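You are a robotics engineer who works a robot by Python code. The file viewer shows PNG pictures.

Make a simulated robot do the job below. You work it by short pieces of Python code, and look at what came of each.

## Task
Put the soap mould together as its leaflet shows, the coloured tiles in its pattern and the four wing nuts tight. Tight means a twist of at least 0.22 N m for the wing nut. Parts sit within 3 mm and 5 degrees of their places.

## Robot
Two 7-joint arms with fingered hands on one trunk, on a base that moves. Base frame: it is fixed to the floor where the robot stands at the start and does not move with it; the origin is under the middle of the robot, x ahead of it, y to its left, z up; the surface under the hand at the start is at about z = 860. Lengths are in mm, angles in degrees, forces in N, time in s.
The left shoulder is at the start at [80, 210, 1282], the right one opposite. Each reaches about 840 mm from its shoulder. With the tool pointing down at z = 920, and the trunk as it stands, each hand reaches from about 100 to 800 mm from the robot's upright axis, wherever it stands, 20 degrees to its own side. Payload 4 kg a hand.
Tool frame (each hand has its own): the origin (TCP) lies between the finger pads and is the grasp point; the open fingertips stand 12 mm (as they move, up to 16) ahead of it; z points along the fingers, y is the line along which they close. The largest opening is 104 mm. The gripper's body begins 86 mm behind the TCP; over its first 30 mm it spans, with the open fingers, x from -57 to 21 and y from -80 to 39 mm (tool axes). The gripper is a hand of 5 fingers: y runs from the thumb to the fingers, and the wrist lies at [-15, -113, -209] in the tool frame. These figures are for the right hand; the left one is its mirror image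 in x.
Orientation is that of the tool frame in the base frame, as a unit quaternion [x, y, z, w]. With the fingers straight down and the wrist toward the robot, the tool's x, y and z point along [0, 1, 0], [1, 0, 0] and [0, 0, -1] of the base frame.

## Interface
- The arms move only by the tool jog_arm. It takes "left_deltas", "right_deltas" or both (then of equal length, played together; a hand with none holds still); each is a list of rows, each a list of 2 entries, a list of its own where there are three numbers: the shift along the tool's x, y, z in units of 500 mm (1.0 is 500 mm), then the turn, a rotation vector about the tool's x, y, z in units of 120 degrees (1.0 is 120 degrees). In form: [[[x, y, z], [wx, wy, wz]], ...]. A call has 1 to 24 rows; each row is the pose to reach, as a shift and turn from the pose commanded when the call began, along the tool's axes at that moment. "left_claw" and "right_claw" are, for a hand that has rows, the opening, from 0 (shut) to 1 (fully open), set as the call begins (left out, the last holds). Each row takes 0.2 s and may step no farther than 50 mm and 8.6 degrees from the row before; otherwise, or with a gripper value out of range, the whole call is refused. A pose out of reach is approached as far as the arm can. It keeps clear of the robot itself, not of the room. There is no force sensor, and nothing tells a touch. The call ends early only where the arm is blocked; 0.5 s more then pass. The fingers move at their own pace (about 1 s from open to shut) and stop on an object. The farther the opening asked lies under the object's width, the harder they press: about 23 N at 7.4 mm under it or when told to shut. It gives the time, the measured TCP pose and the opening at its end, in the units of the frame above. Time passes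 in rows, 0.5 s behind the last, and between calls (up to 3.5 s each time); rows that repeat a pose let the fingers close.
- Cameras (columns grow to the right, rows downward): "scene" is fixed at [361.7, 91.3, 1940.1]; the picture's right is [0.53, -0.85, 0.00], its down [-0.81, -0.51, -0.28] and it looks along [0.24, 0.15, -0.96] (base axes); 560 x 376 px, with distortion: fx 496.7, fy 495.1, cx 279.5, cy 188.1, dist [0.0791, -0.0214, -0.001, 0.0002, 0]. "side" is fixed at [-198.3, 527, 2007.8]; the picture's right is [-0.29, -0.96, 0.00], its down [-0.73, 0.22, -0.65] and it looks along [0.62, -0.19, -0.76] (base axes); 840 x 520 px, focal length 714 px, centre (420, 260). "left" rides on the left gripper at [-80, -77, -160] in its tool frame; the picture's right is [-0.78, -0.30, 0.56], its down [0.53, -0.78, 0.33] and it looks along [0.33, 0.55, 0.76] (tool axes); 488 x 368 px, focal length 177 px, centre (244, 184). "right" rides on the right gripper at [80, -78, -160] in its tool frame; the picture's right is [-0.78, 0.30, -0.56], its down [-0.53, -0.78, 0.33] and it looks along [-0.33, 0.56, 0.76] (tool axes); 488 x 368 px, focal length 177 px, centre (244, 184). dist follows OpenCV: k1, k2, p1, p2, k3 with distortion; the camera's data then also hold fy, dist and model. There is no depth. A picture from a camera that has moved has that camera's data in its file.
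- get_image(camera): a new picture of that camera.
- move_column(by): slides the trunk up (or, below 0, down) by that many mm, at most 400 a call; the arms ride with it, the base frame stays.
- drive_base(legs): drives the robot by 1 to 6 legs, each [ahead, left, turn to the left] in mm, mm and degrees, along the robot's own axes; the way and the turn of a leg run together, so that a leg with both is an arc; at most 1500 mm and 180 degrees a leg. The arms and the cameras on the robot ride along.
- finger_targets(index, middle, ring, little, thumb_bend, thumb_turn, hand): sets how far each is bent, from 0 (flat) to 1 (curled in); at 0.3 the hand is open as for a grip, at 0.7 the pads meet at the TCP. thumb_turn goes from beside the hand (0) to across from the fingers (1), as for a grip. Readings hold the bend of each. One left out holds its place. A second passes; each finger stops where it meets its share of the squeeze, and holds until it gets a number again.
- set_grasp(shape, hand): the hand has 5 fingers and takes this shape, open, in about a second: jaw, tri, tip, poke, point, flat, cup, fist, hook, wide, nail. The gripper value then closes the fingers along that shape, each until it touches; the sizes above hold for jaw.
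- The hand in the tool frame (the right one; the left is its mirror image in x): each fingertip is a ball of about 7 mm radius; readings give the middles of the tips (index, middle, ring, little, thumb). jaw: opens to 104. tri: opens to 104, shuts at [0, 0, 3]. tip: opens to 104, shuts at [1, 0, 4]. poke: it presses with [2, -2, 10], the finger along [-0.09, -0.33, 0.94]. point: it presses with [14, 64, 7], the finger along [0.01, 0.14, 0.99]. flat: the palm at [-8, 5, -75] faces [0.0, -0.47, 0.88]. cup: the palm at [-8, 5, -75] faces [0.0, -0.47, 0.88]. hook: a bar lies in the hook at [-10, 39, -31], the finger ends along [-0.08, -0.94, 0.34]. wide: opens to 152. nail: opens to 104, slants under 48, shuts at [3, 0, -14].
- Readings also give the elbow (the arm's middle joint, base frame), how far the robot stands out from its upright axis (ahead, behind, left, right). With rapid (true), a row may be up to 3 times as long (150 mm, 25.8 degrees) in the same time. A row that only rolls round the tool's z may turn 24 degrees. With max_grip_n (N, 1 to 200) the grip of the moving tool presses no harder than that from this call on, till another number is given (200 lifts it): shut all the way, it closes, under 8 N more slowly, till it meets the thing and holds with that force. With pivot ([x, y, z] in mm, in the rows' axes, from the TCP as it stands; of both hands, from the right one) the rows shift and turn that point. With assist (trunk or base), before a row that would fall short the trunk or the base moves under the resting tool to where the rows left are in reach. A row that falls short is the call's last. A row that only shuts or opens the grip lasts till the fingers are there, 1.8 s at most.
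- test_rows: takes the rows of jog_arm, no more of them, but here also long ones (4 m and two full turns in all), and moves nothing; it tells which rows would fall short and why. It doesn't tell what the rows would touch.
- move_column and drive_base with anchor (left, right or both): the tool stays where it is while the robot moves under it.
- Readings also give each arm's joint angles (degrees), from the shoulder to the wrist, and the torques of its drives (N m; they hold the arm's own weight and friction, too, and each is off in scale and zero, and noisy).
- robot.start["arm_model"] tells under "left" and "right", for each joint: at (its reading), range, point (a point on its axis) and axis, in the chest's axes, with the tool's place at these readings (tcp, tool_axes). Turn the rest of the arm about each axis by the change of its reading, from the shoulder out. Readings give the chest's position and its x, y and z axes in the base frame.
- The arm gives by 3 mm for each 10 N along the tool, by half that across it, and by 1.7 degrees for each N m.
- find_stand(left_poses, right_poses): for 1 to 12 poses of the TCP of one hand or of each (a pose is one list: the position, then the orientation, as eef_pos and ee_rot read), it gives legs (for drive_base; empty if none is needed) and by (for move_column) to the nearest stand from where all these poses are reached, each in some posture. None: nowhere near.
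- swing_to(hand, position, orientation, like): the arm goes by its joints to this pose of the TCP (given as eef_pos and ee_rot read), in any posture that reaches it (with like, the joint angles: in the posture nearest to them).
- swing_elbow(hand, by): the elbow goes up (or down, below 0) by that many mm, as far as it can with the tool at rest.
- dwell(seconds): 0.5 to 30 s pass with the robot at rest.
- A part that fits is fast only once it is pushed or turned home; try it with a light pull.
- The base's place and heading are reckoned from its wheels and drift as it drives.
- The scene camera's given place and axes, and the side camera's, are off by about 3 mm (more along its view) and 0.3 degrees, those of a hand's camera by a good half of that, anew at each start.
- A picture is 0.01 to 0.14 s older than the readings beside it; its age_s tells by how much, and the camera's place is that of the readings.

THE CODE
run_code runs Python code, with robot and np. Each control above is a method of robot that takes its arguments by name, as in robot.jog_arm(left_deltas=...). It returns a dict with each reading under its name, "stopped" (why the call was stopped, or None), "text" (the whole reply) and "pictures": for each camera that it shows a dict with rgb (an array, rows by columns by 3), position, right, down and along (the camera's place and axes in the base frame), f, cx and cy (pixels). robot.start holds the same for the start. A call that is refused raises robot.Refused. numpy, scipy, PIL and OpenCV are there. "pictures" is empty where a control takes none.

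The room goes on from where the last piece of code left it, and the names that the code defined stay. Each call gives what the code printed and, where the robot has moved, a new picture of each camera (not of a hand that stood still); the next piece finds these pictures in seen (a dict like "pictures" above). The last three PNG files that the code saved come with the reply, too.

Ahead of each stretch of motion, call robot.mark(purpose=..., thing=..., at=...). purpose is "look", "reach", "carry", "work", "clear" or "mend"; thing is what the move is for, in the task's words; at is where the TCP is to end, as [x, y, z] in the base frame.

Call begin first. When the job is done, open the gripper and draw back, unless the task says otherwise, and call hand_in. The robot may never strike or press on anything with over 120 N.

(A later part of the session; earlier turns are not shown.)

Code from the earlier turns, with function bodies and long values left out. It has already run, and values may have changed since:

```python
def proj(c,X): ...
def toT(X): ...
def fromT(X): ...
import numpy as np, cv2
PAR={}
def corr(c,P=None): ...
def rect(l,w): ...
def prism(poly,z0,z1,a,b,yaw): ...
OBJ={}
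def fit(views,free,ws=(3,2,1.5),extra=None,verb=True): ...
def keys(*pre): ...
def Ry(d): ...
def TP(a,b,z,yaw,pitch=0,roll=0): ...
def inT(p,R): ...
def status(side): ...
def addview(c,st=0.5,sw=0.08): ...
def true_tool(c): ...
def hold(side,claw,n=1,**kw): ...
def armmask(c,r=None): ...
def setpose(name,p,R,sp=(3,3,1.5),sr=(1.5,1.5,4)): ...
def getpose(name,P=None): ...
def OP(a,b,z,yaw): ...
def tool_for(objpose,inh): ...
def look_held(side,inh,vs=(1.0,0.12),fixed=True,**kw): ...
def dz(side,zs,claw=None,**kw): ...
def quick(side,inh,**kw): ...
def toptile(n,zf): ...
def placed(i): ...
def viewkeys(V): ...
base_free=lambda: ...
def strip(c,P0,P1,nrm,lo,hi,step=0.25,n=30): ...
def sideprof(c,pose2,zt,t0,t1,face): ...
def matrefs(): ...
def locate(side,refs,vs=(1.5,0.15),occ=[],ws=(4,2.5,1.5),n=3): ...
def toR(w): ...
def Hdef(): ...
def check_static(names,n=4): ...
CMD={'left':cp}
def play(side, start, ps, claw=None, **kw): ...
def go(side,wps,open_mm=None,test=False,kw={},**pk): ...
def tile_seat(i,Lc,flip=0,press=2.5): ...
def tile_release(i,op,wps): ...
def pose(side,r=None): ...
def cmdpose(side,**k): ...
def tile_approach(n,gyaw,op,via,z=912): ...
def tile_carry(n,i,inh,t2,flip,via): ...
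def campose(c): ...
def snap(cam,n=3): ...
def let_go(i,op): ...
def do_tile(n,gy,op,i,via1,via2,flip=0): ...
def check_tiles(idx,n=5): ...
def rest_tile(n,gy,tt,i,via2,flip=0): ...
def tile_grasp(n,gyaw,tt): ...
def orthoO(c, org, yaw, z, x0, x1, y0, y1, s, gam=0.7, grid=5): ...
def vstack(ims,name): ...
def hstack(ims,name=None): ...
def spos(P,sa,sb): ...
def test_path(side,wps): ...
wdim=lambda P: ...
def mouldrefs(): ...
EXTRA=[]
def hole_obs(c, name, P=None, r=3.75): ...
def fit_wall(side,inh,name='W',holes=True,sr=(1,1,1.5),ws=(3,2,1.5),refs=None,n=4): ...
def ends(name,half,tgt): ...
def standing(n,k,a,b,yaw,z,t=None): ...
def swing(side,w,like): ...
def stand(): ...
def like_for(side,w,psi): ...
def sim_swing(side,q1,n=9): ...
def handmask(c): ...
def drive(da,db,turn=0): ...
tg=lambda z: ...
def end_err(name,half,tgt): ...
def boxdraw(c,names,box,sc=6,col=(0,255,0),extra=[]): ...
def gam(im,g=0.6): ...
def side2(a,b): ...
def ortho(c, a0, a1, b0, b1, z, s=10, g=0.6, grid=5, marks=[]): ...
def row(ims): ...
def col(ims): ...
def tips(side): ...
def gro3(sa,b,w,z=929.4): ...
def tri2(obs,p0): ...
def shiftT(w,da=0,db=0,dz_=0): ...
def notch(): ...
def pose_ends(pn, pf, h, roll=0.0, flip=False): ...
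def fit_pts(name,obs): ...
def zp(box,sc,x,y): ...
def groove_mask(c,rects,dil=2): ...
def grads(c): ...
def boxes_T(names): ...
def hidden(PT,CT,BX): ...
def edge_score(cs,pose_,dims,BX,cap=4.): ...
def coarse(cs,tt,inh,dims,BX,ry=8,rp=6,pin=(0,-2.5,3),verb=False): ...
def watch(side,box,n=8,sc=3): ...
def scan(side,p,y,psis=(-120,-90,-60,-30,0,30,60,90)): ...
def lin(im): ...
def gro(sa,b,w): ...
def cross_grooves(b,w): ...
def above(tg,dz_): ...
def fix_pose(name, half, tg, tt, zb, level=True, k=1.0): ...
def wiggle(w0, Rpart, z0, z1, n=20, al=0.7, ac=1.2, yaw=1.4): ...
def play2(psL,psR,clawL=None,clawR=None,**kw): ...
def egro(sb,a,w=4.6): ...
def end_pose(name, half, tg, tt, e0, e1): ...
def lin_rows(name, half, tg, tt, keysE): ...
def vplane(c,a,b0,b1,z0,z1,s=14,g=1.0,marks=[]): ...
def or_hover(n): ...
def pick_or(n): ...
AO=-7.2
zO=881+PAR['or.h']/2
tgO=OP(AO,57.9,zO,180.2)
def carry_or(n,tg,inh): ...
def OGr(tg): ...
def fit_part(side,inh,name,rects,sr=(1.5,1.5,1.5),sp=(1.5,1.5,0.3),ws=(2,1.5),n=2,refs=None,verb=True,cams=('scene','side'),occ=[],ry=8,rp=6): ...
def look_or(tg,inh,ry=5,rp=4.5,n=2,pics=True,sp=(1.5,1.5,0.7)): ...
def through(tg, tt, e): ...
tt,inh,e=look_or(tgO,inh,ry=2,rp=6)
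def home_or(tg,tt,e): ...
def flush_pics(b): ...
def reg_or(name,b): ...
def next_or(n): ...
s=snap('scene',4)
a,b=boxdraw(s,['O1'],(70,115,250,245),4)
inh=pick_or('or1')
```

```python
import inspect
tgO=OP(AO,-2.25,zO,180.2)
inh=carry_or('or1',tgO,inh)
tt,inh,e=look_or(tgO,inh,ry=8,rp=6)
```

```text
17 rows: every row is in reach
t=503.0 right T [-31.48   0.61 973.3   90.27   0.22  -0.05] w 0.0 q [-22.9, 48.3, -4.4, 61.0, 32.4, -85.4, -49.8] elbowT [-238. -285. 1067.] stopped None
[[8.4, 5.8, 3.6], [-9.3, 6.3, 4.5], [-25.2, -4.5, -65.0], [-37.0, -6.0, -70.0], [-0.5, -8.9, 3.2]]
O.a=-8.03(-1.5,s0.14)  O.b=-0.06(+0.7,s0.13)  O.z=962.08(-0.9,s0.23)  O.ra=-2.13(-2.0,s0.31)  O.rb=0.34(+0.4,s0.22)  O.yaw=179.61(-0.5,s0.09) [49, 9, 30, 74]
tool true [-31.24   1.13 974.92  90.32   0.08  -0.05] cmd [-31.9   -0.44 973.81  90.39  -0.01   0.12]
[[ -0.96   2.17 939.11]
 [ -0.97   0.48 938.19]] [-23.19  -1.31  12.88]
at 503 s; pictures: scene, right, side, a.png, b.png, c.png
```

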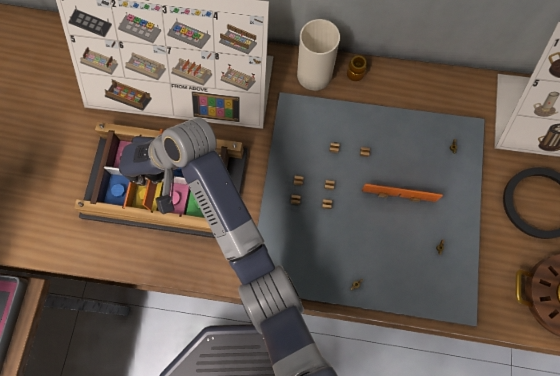

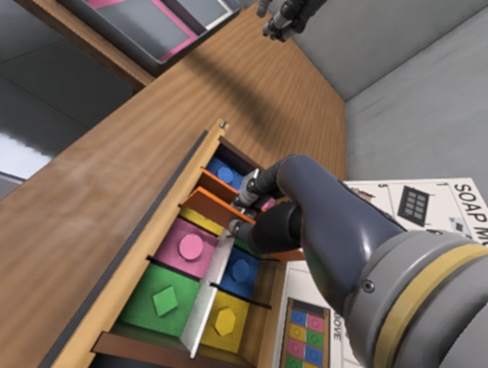

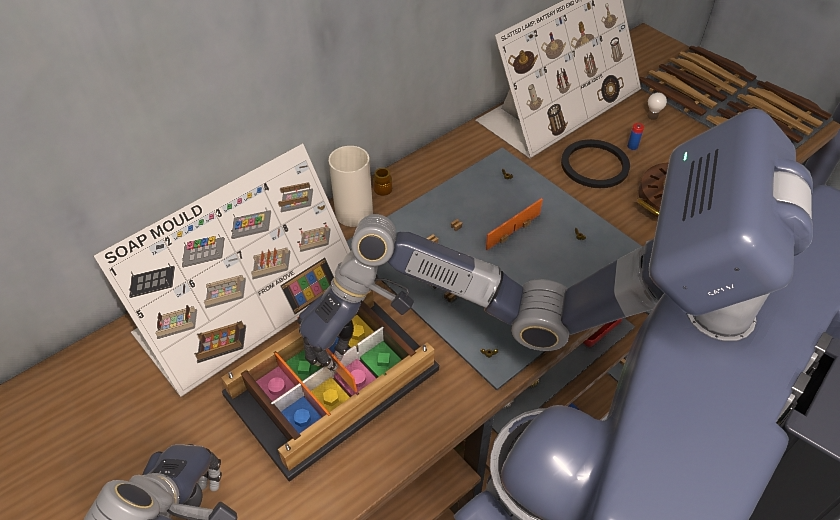

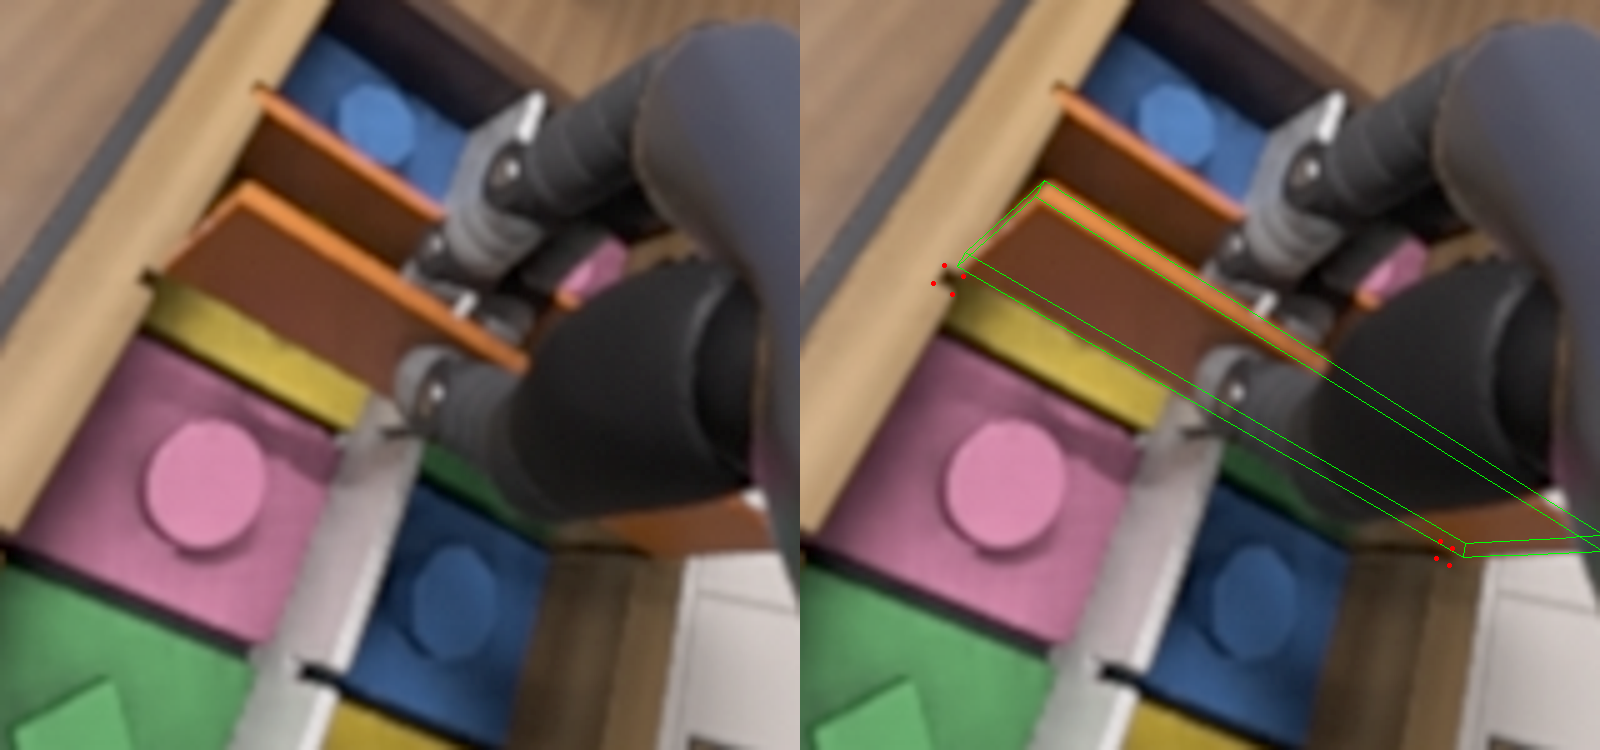

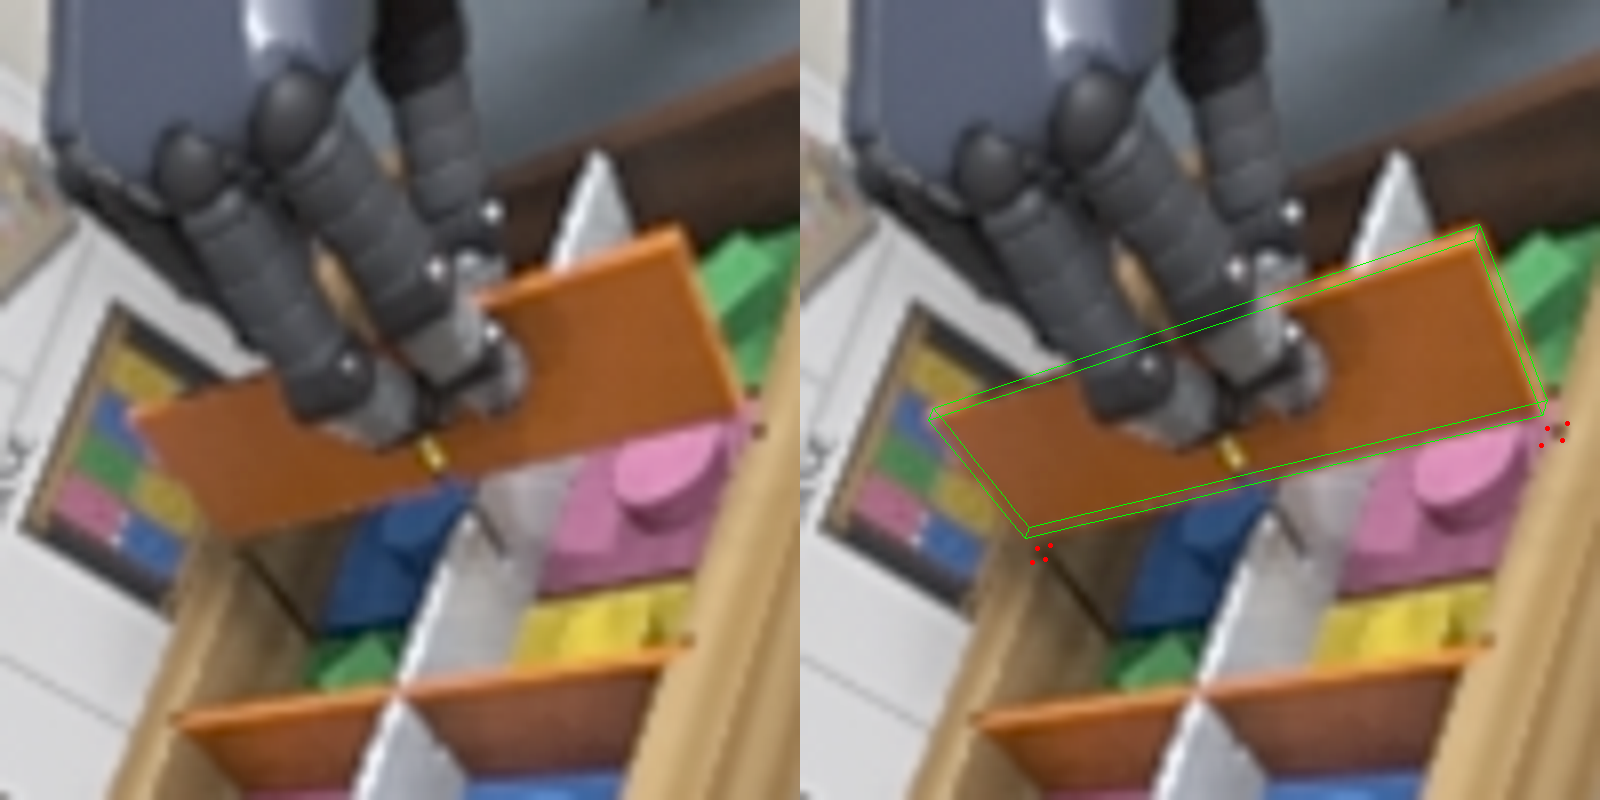

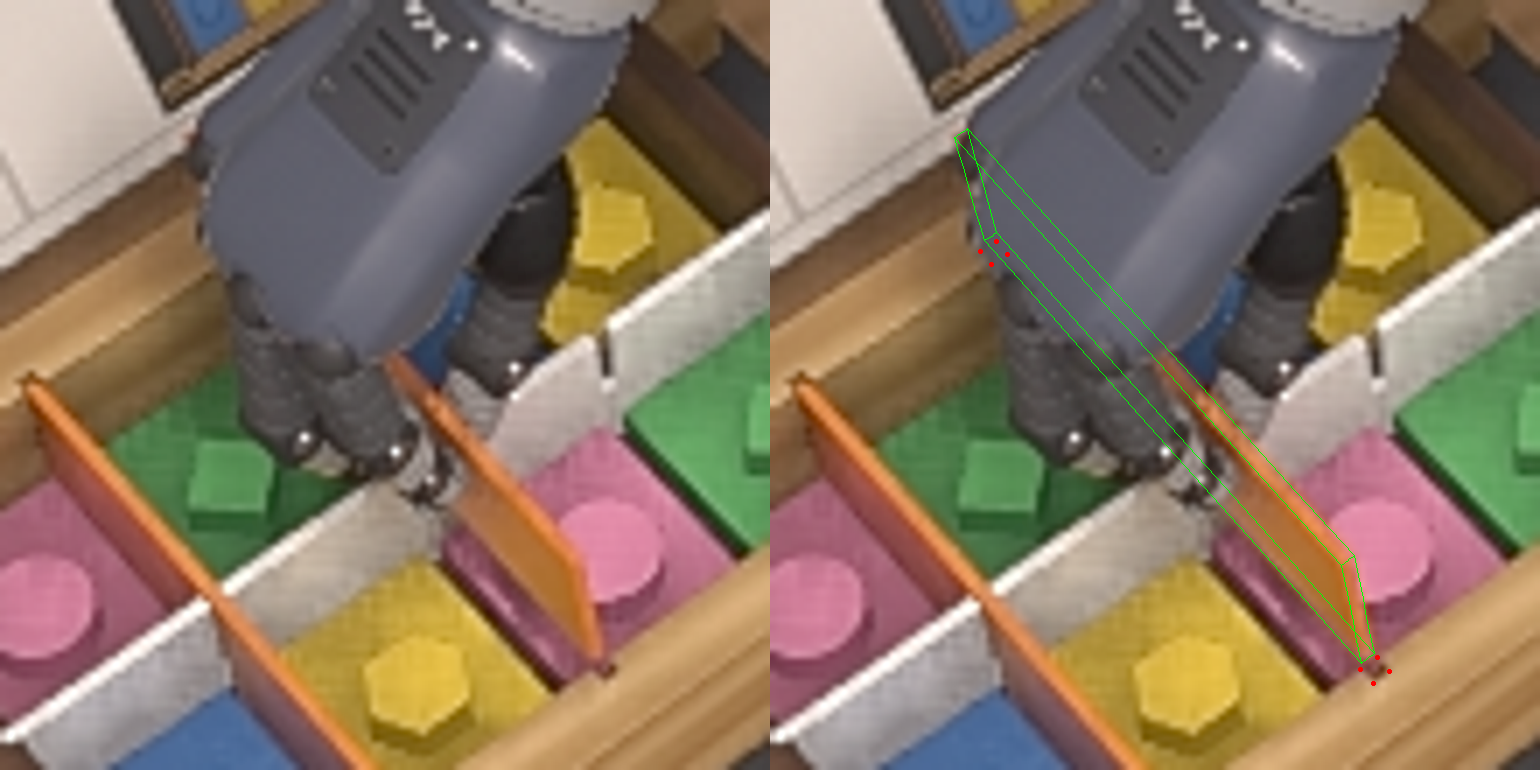

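```python
ps=lin_rows('O',81.4,tgO,tt,[(3,(0,0,939),(-0.3,2.5,930.8)),(8,(0,0,937.5),(-0.3,-0.5,925.8)),(1,(0,0,937.5),(-0.3,0,925.5))]); r=play('right',tt,ps)
tt,inh,e=look_or(tgO,inh)
```

```text
O.a=-5.65(-0.2,s0.14)  O.b=-1.54(+0.4,s0.14)  O.z=956.33(+1.0,s0.24)  O.ra=-2.32(-0.2,s0.32)  O.rb=1.36(-2.7,s0.24)  O.yaw=-179.07(+0.5,s0.10) [44, 12, 33, 67]
tool true [-27.58  -1.01 969.6   91.11  -3.79  -0.07] cmd [-28.58  -2.01 968.15  90.99  -3.9    0.13]
[[  1.03  -1.24 934.89]
 [  0.96   0.76 930.93]] [-22.75  -0.95  11.79]
at 506 s; pictures: scene, right, side, a.png, b.png, c.png
```

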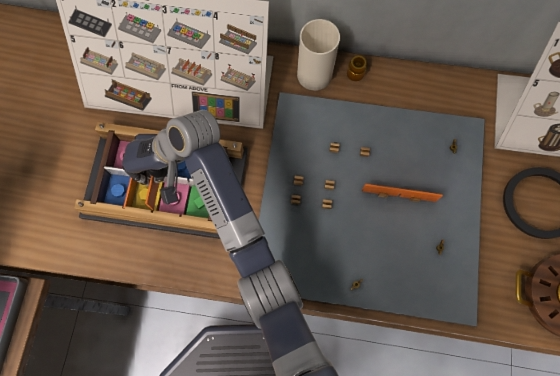

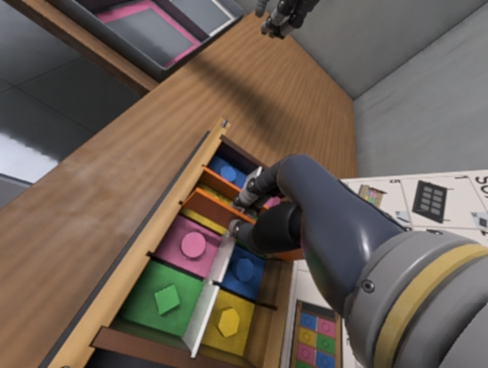

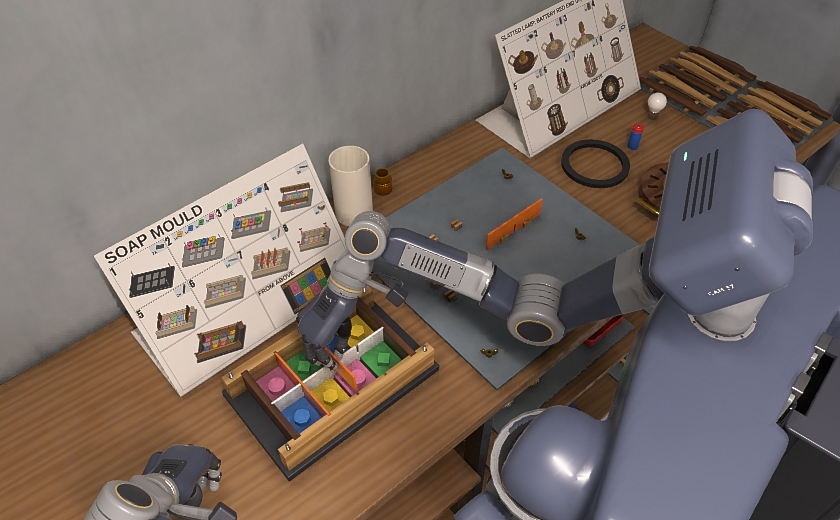

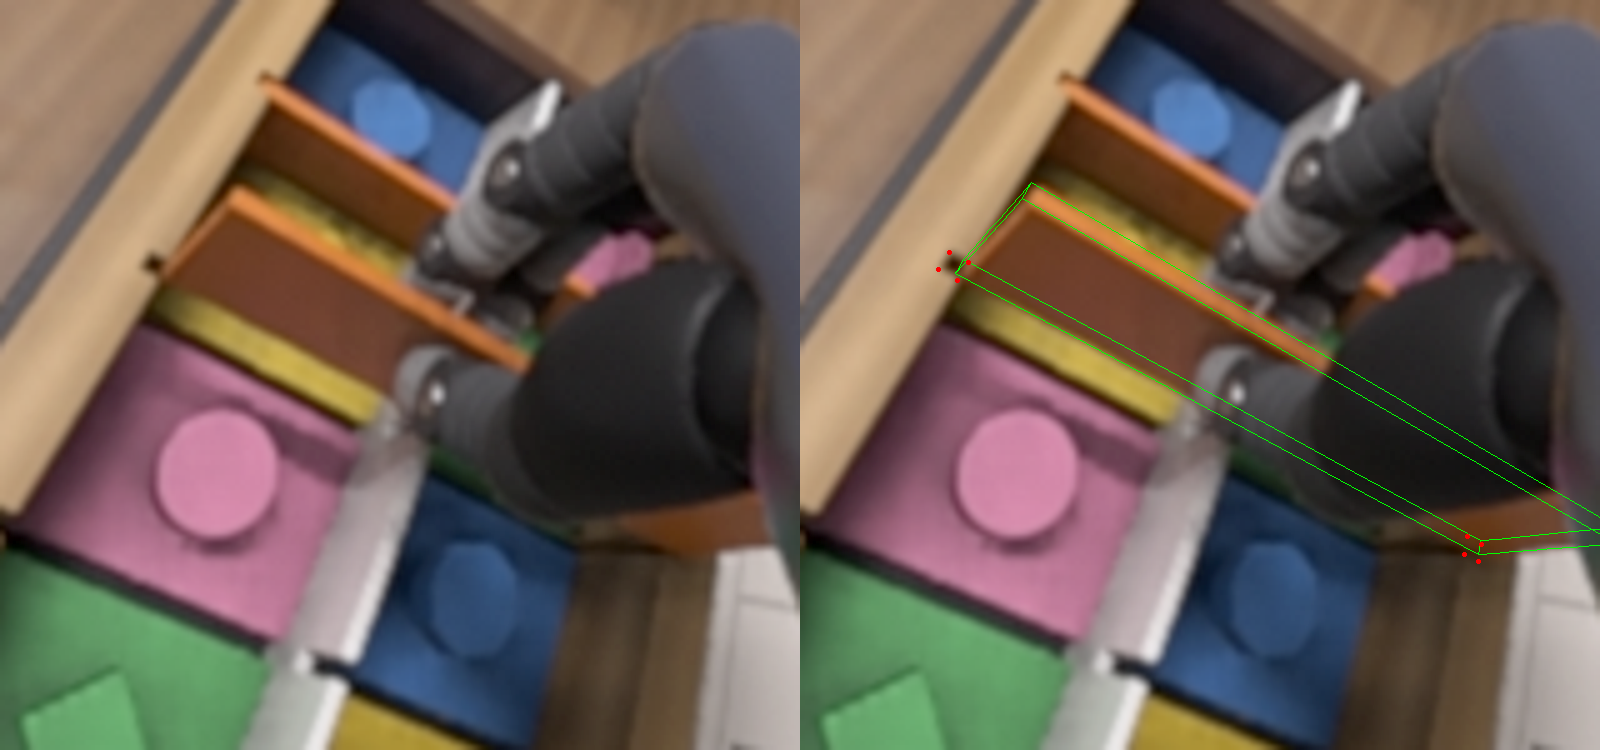

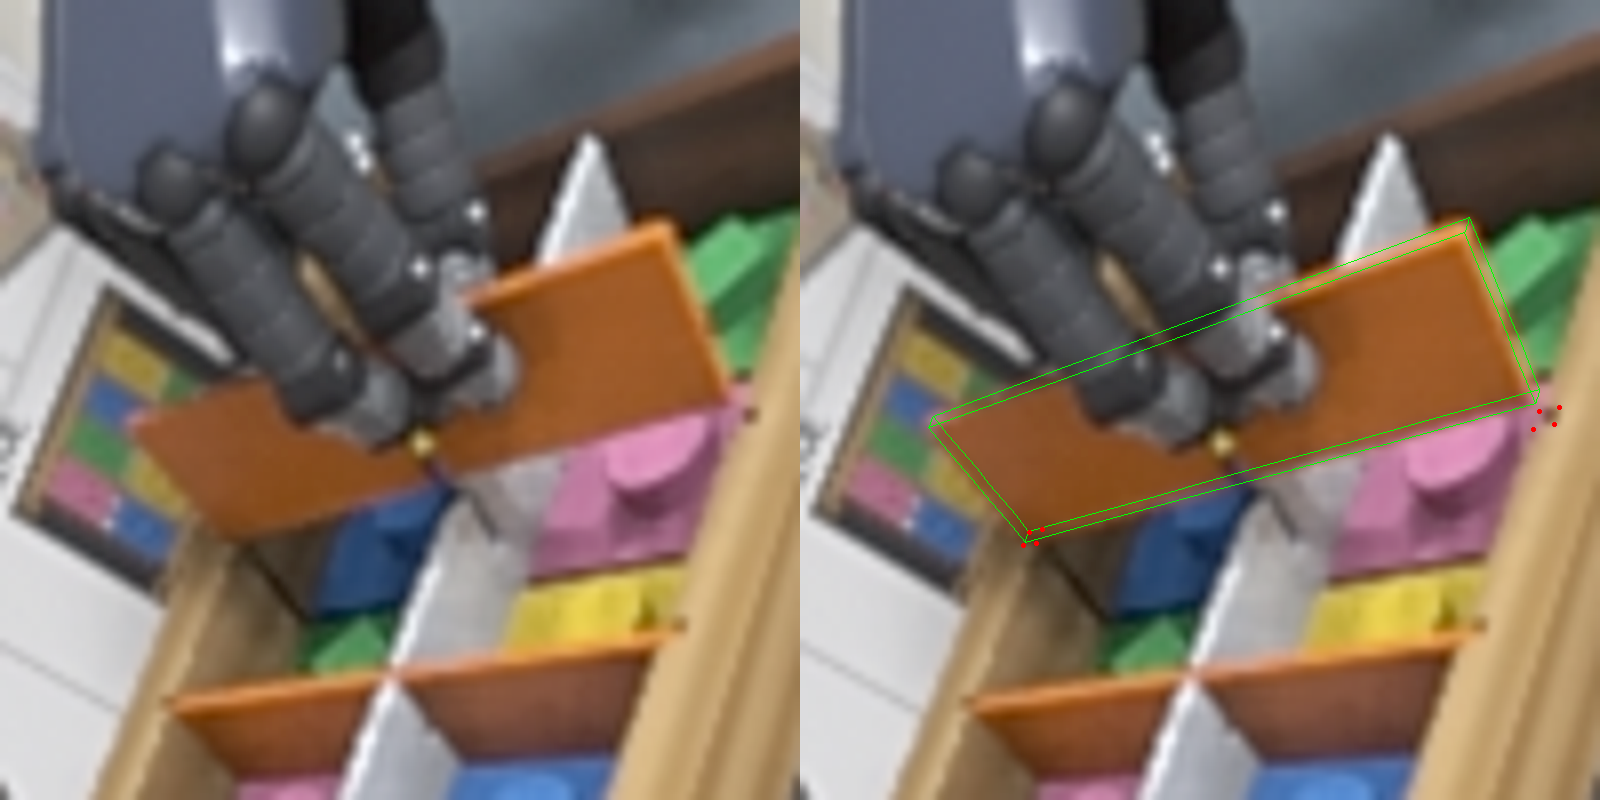

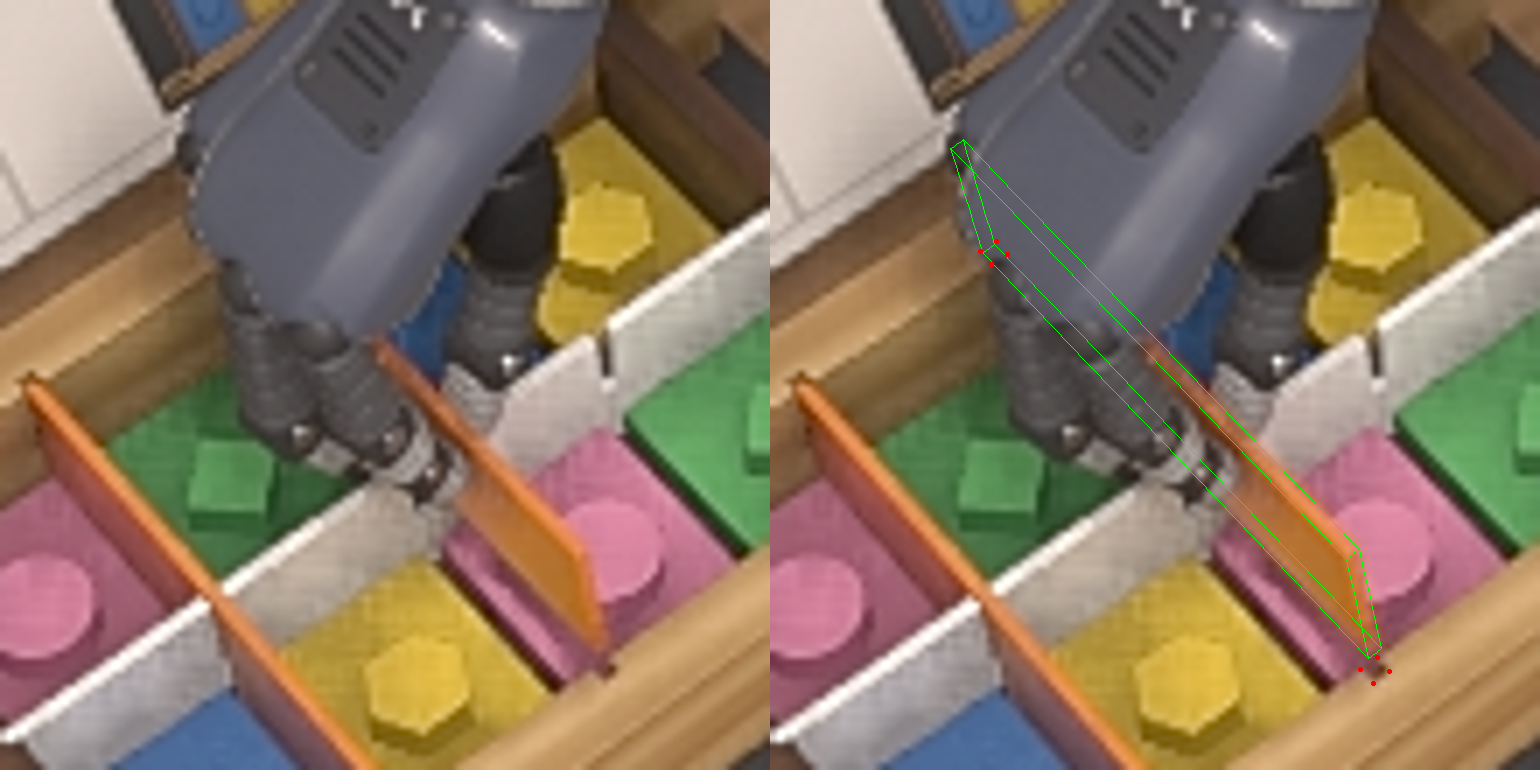

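```python
print(OGr(tgO))
ps=lin_rows('O',81.4,tgO,tt,[(3,(-0.7,-0.6,935.5),(-0.7,0.5,930.2)),(4,(-0.7,0,936),(-0.7,-0.8,927)),(2,(-0.4,0,936),(-0.4,0,925.5))]); r=play('right',tt,ps)
tt,inh,e=look_or(tgO,inh)
```

```text
[(-91, -86, np.float64(-5.050000000000006), np.float64(-0.05000000000000604)), (71.5, 76.8, np.float64(-4.450000000000006), np.float64(0.5499999999999938))]
O.a=-4.97(+1.1,s0.14)  O.b=-1.63(+0.2,s0.15)  O.z=953.23(-0.7,s0.26)  O.ra=-2.66(-0.3,s0.32)  O.rb=5.72(+2.1,s0.25)  O.yaw=-178.95(+1.1,s0.11) [42, 16, 35, 60]
tool true [-27.61  -1.03 967.94  90.13  -5.92  -0.  ] cmd [-28.47  -1.49 966.82  90.28  -6.19   0.14]
[[  0.32  -1.48 938.1 ]
 [ -0.52   0.55 921.75]] [-24.04  -0.65  12.29]
at 507 s; pictures: scene, side, a.png, b.png, c.png
```

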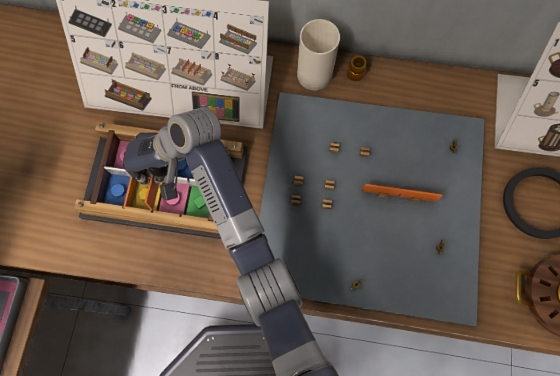

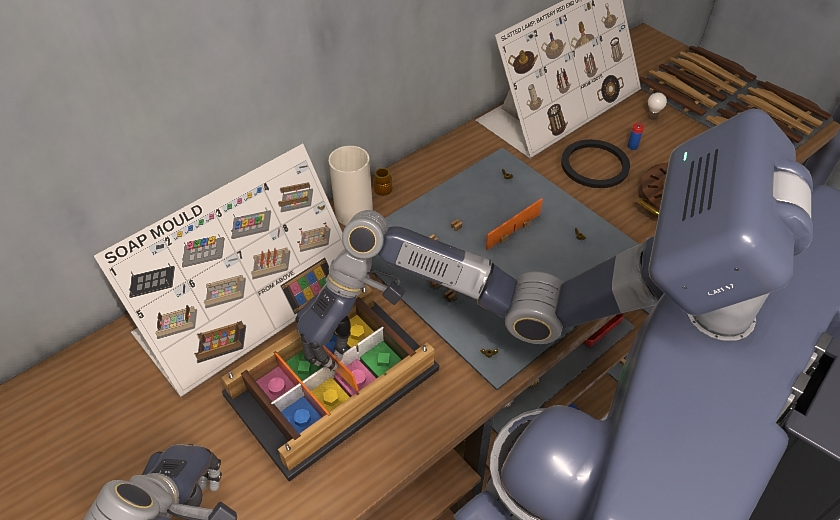

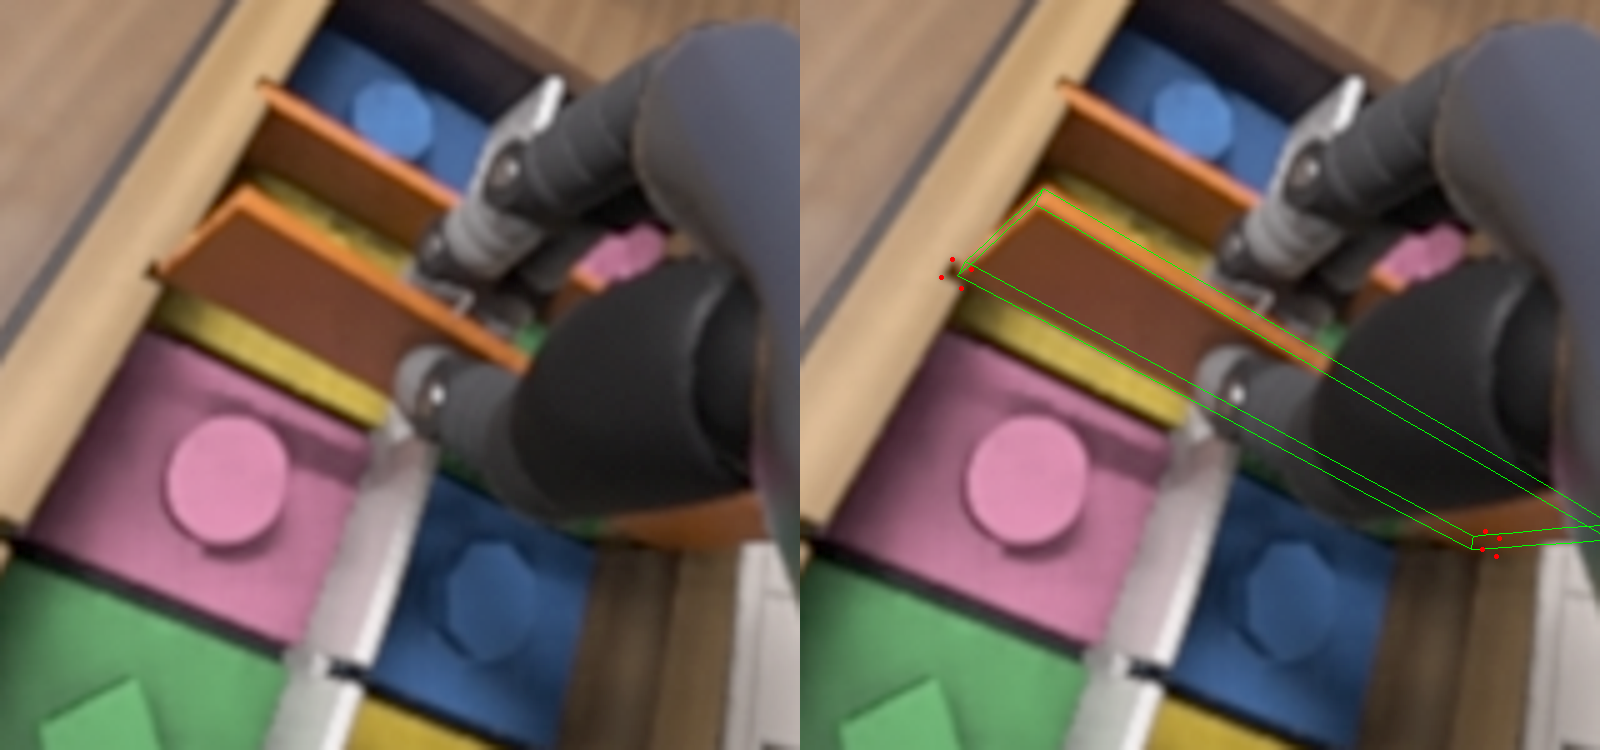

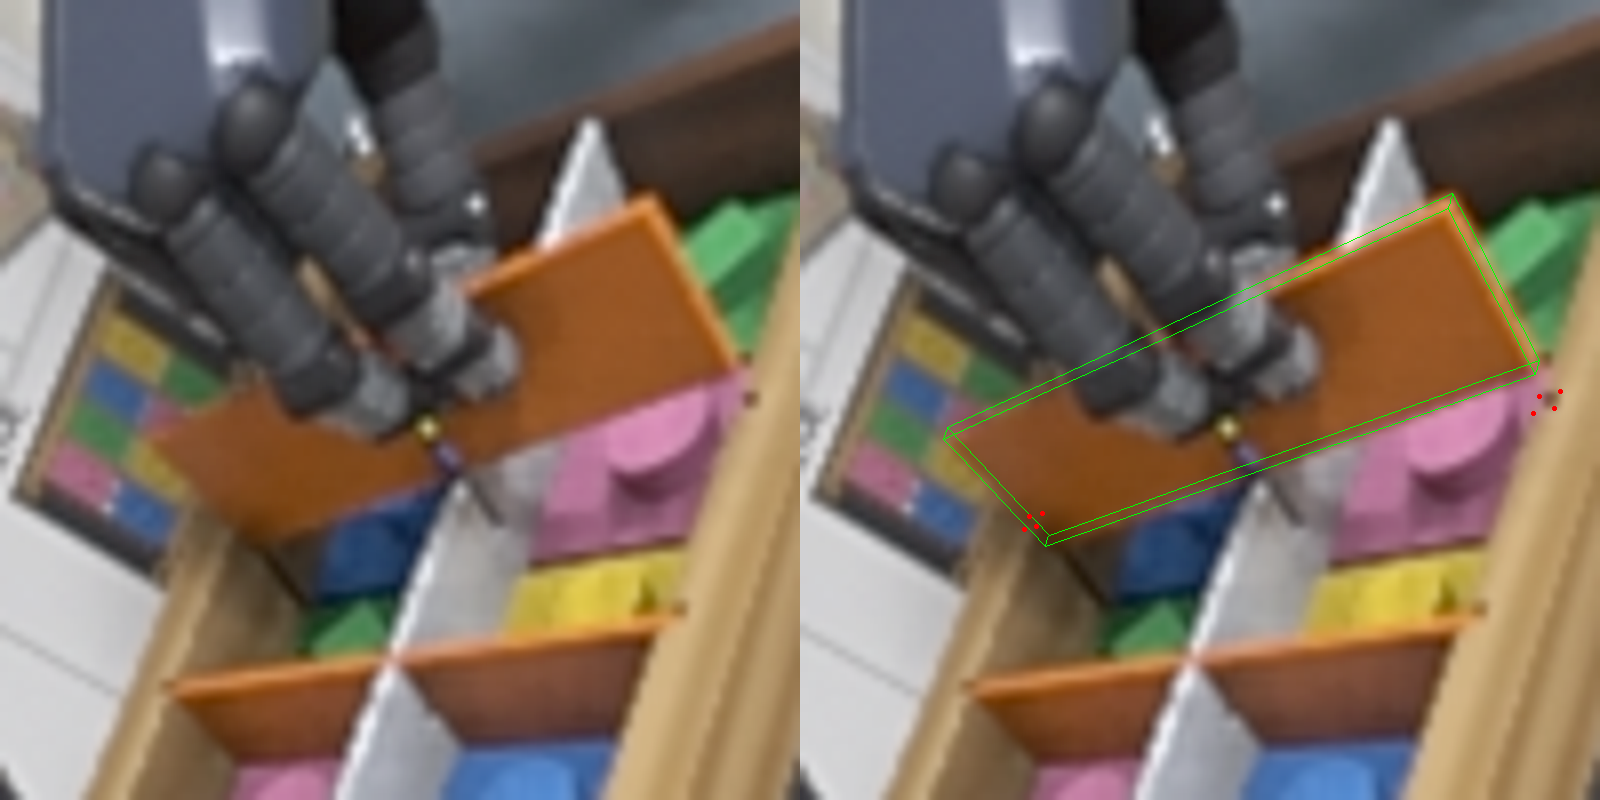

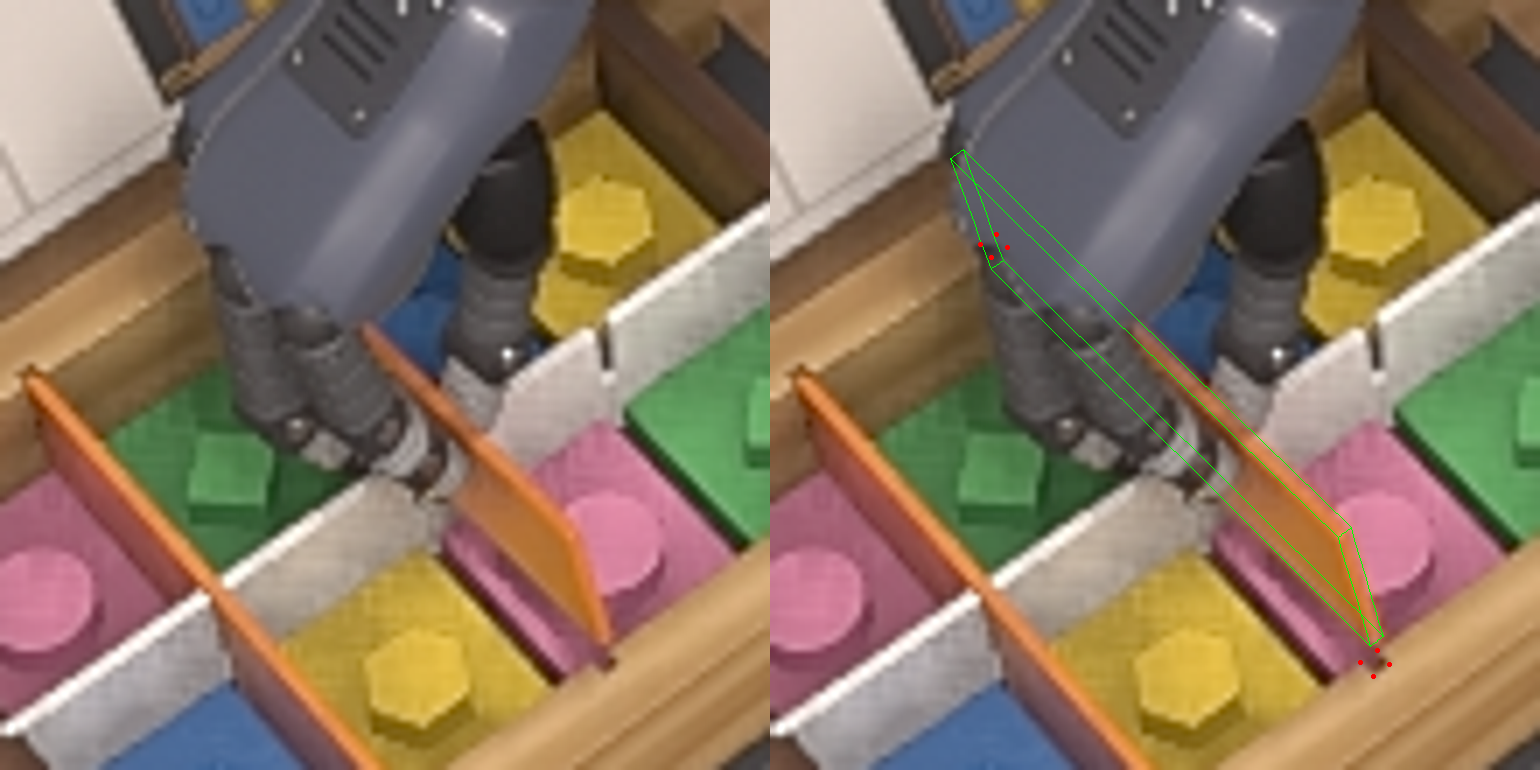

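```python
ps=lin_rows('O',81.4,tgO,tt,[(3,(0.1,1.2,932),(-0.3,0.6,922)),(5,(0.0,-0.6,927),(-0.2,0.5,922)),(3,(0,0.3,923.5),(-0.1,0.5,921.5))]); r=play('right',tt,ps)
tt,inh,e=look_or(tgO,inh)
```

```text
O.a=-6.79(-0.0,s0.14)  O.b=-0.41(-0.1,s0.15)  O.z=944.97(-0.6,s0.27)  O.ra=-3.70(-1.2,s0.34)  O.rb=1.78(+0.8,s0.27)  O.yaw=-179.55(+0.2,s0.11) [41, 11, 22, 60]
tool true [-30.67   0.5  958.31  89.41  -1.03   0.2 ] cmd [-31.67  -0.39 957.45  89.64  -1.15   0.21]
[[ -0.28   0.06 924.15]
 [ -0.37   0.59 919.01]] [-24.12  -0.71  12.91]
at 510 s; pictures: scene, right, side, a.png, b.png, c.png
```

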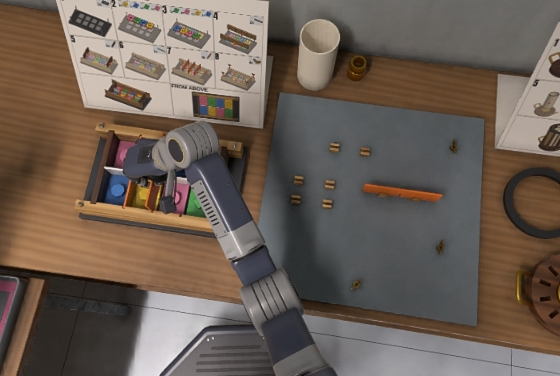

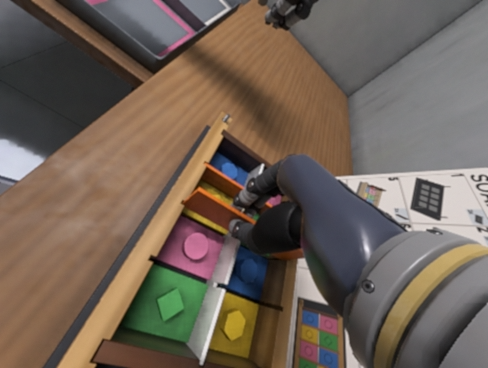

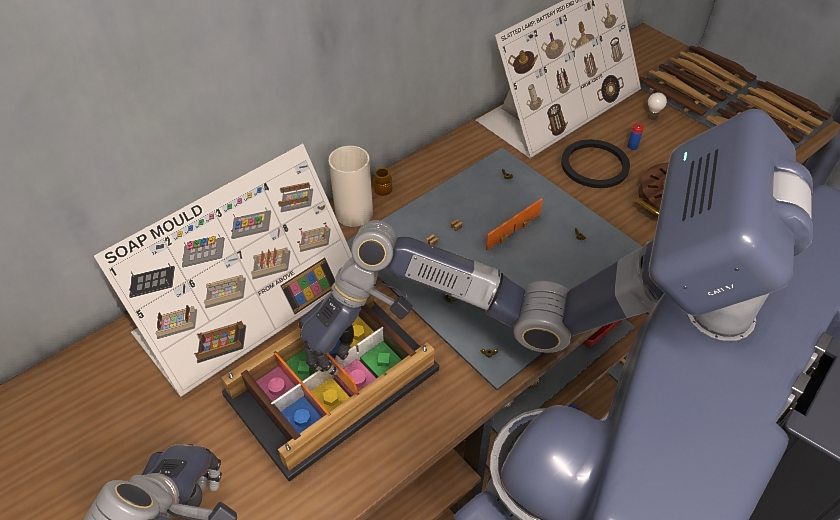

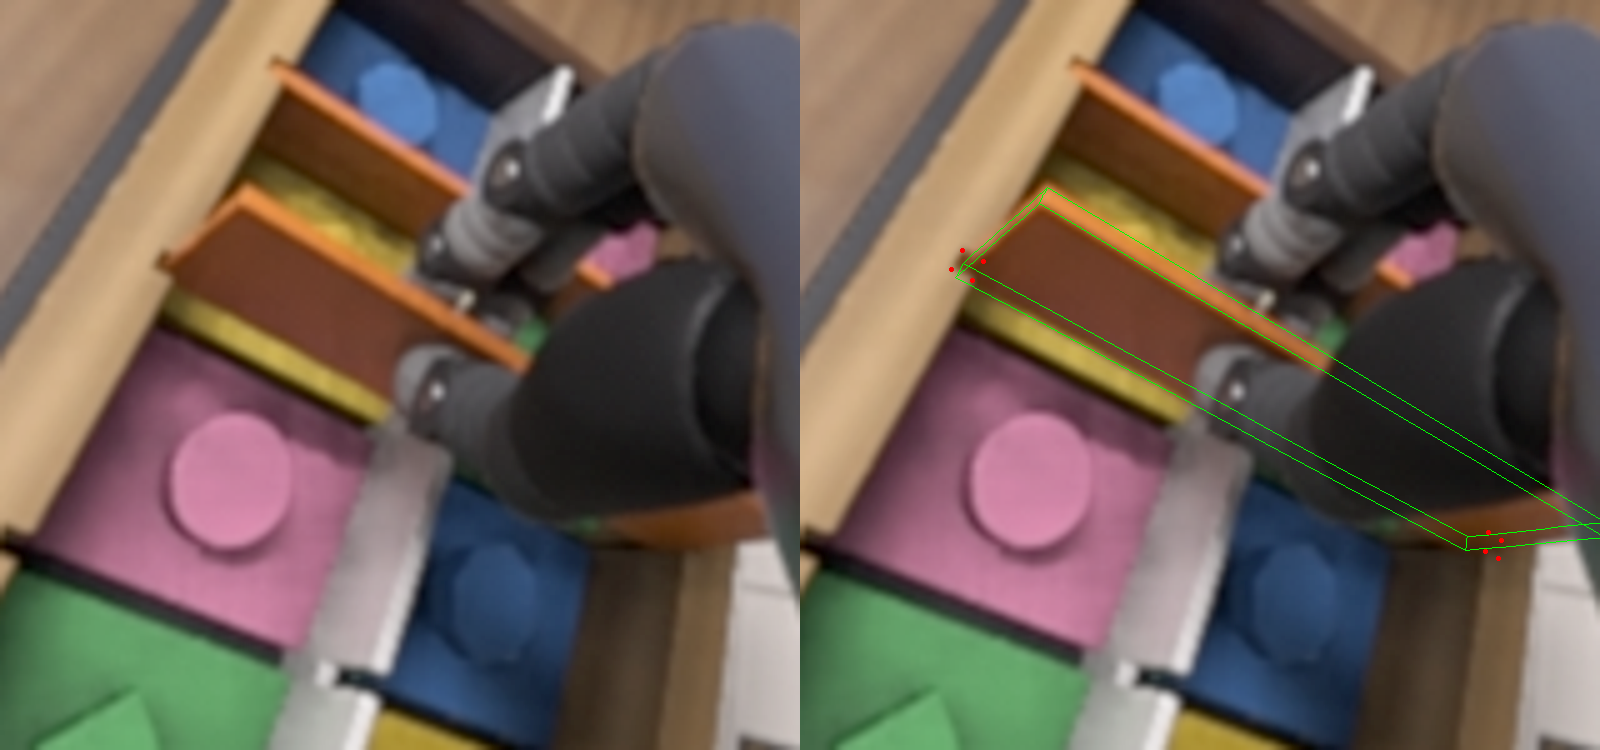

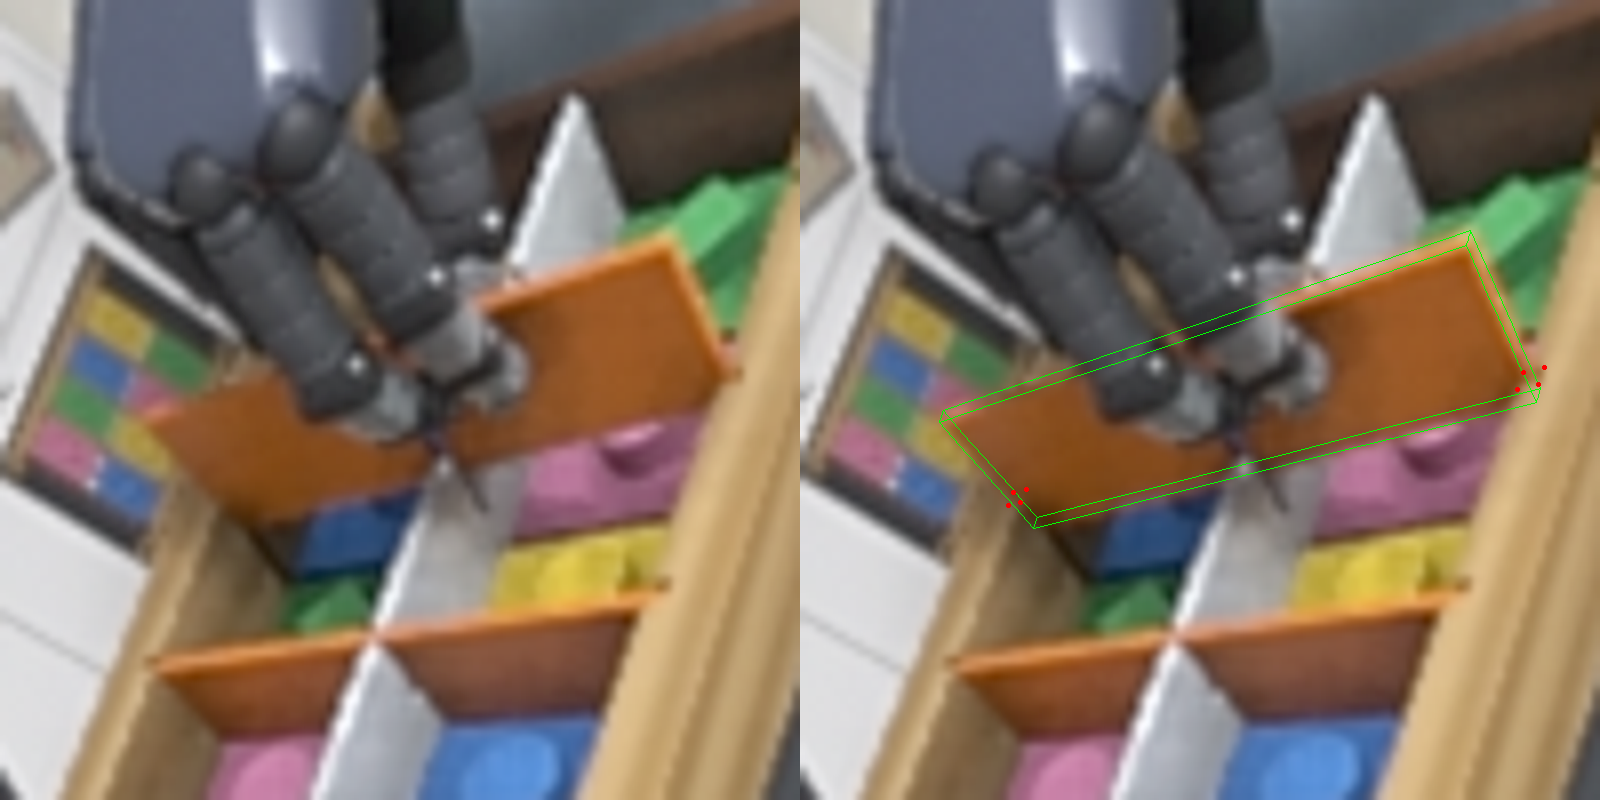

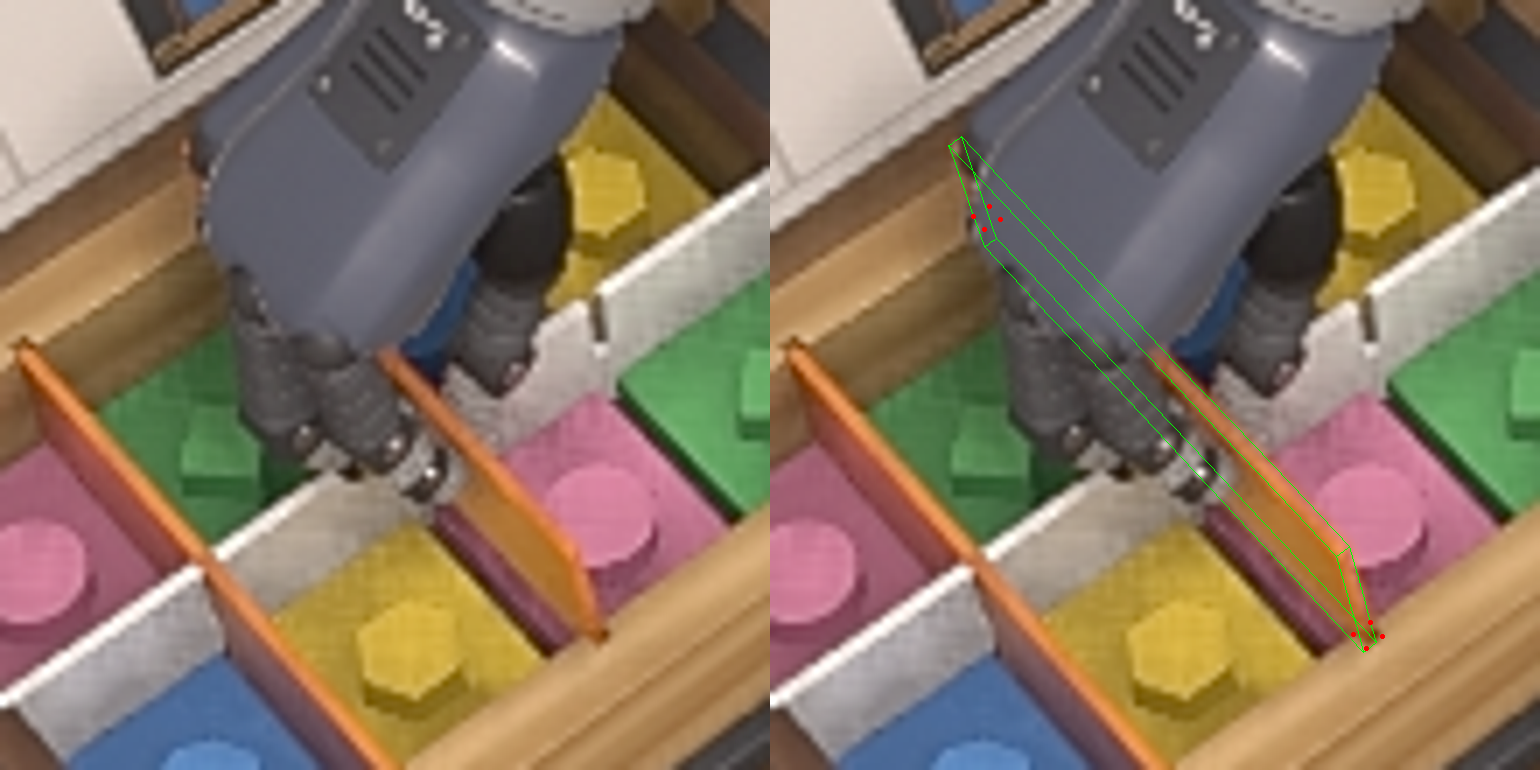

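```python
r=through(tgO,tt,e)
tt,inh,e=look_or(tgO,inh,ry=2,rp=6)
```

```text
pin off 2.2730767878799423
O.a=-7.96(+0.2,s0.39)  O.b=-2.02(-0.2,s0.21)  O.z=927.84(+1.9,s0.29)  O.ra=-1.93(+1.7,s0.39)  O.rb=-5.08(-4.9,s0.31)  O.yaw=180.31(-0.2,s0.19) [20, 10, 17, 46]
tool true [-32.48  -1.03 938.33  89.54   1.01   0.32] cmd [-32.49  -2.67 935.62  89.65   0.66   0.23]
[[  1.64  -0.84 897.31]
 [  1.    -0.29 911.68]] [-24.34  -0.86  10.91]
at 513 s; pictures: scene, right, side, a.png, b.png, c.png
```

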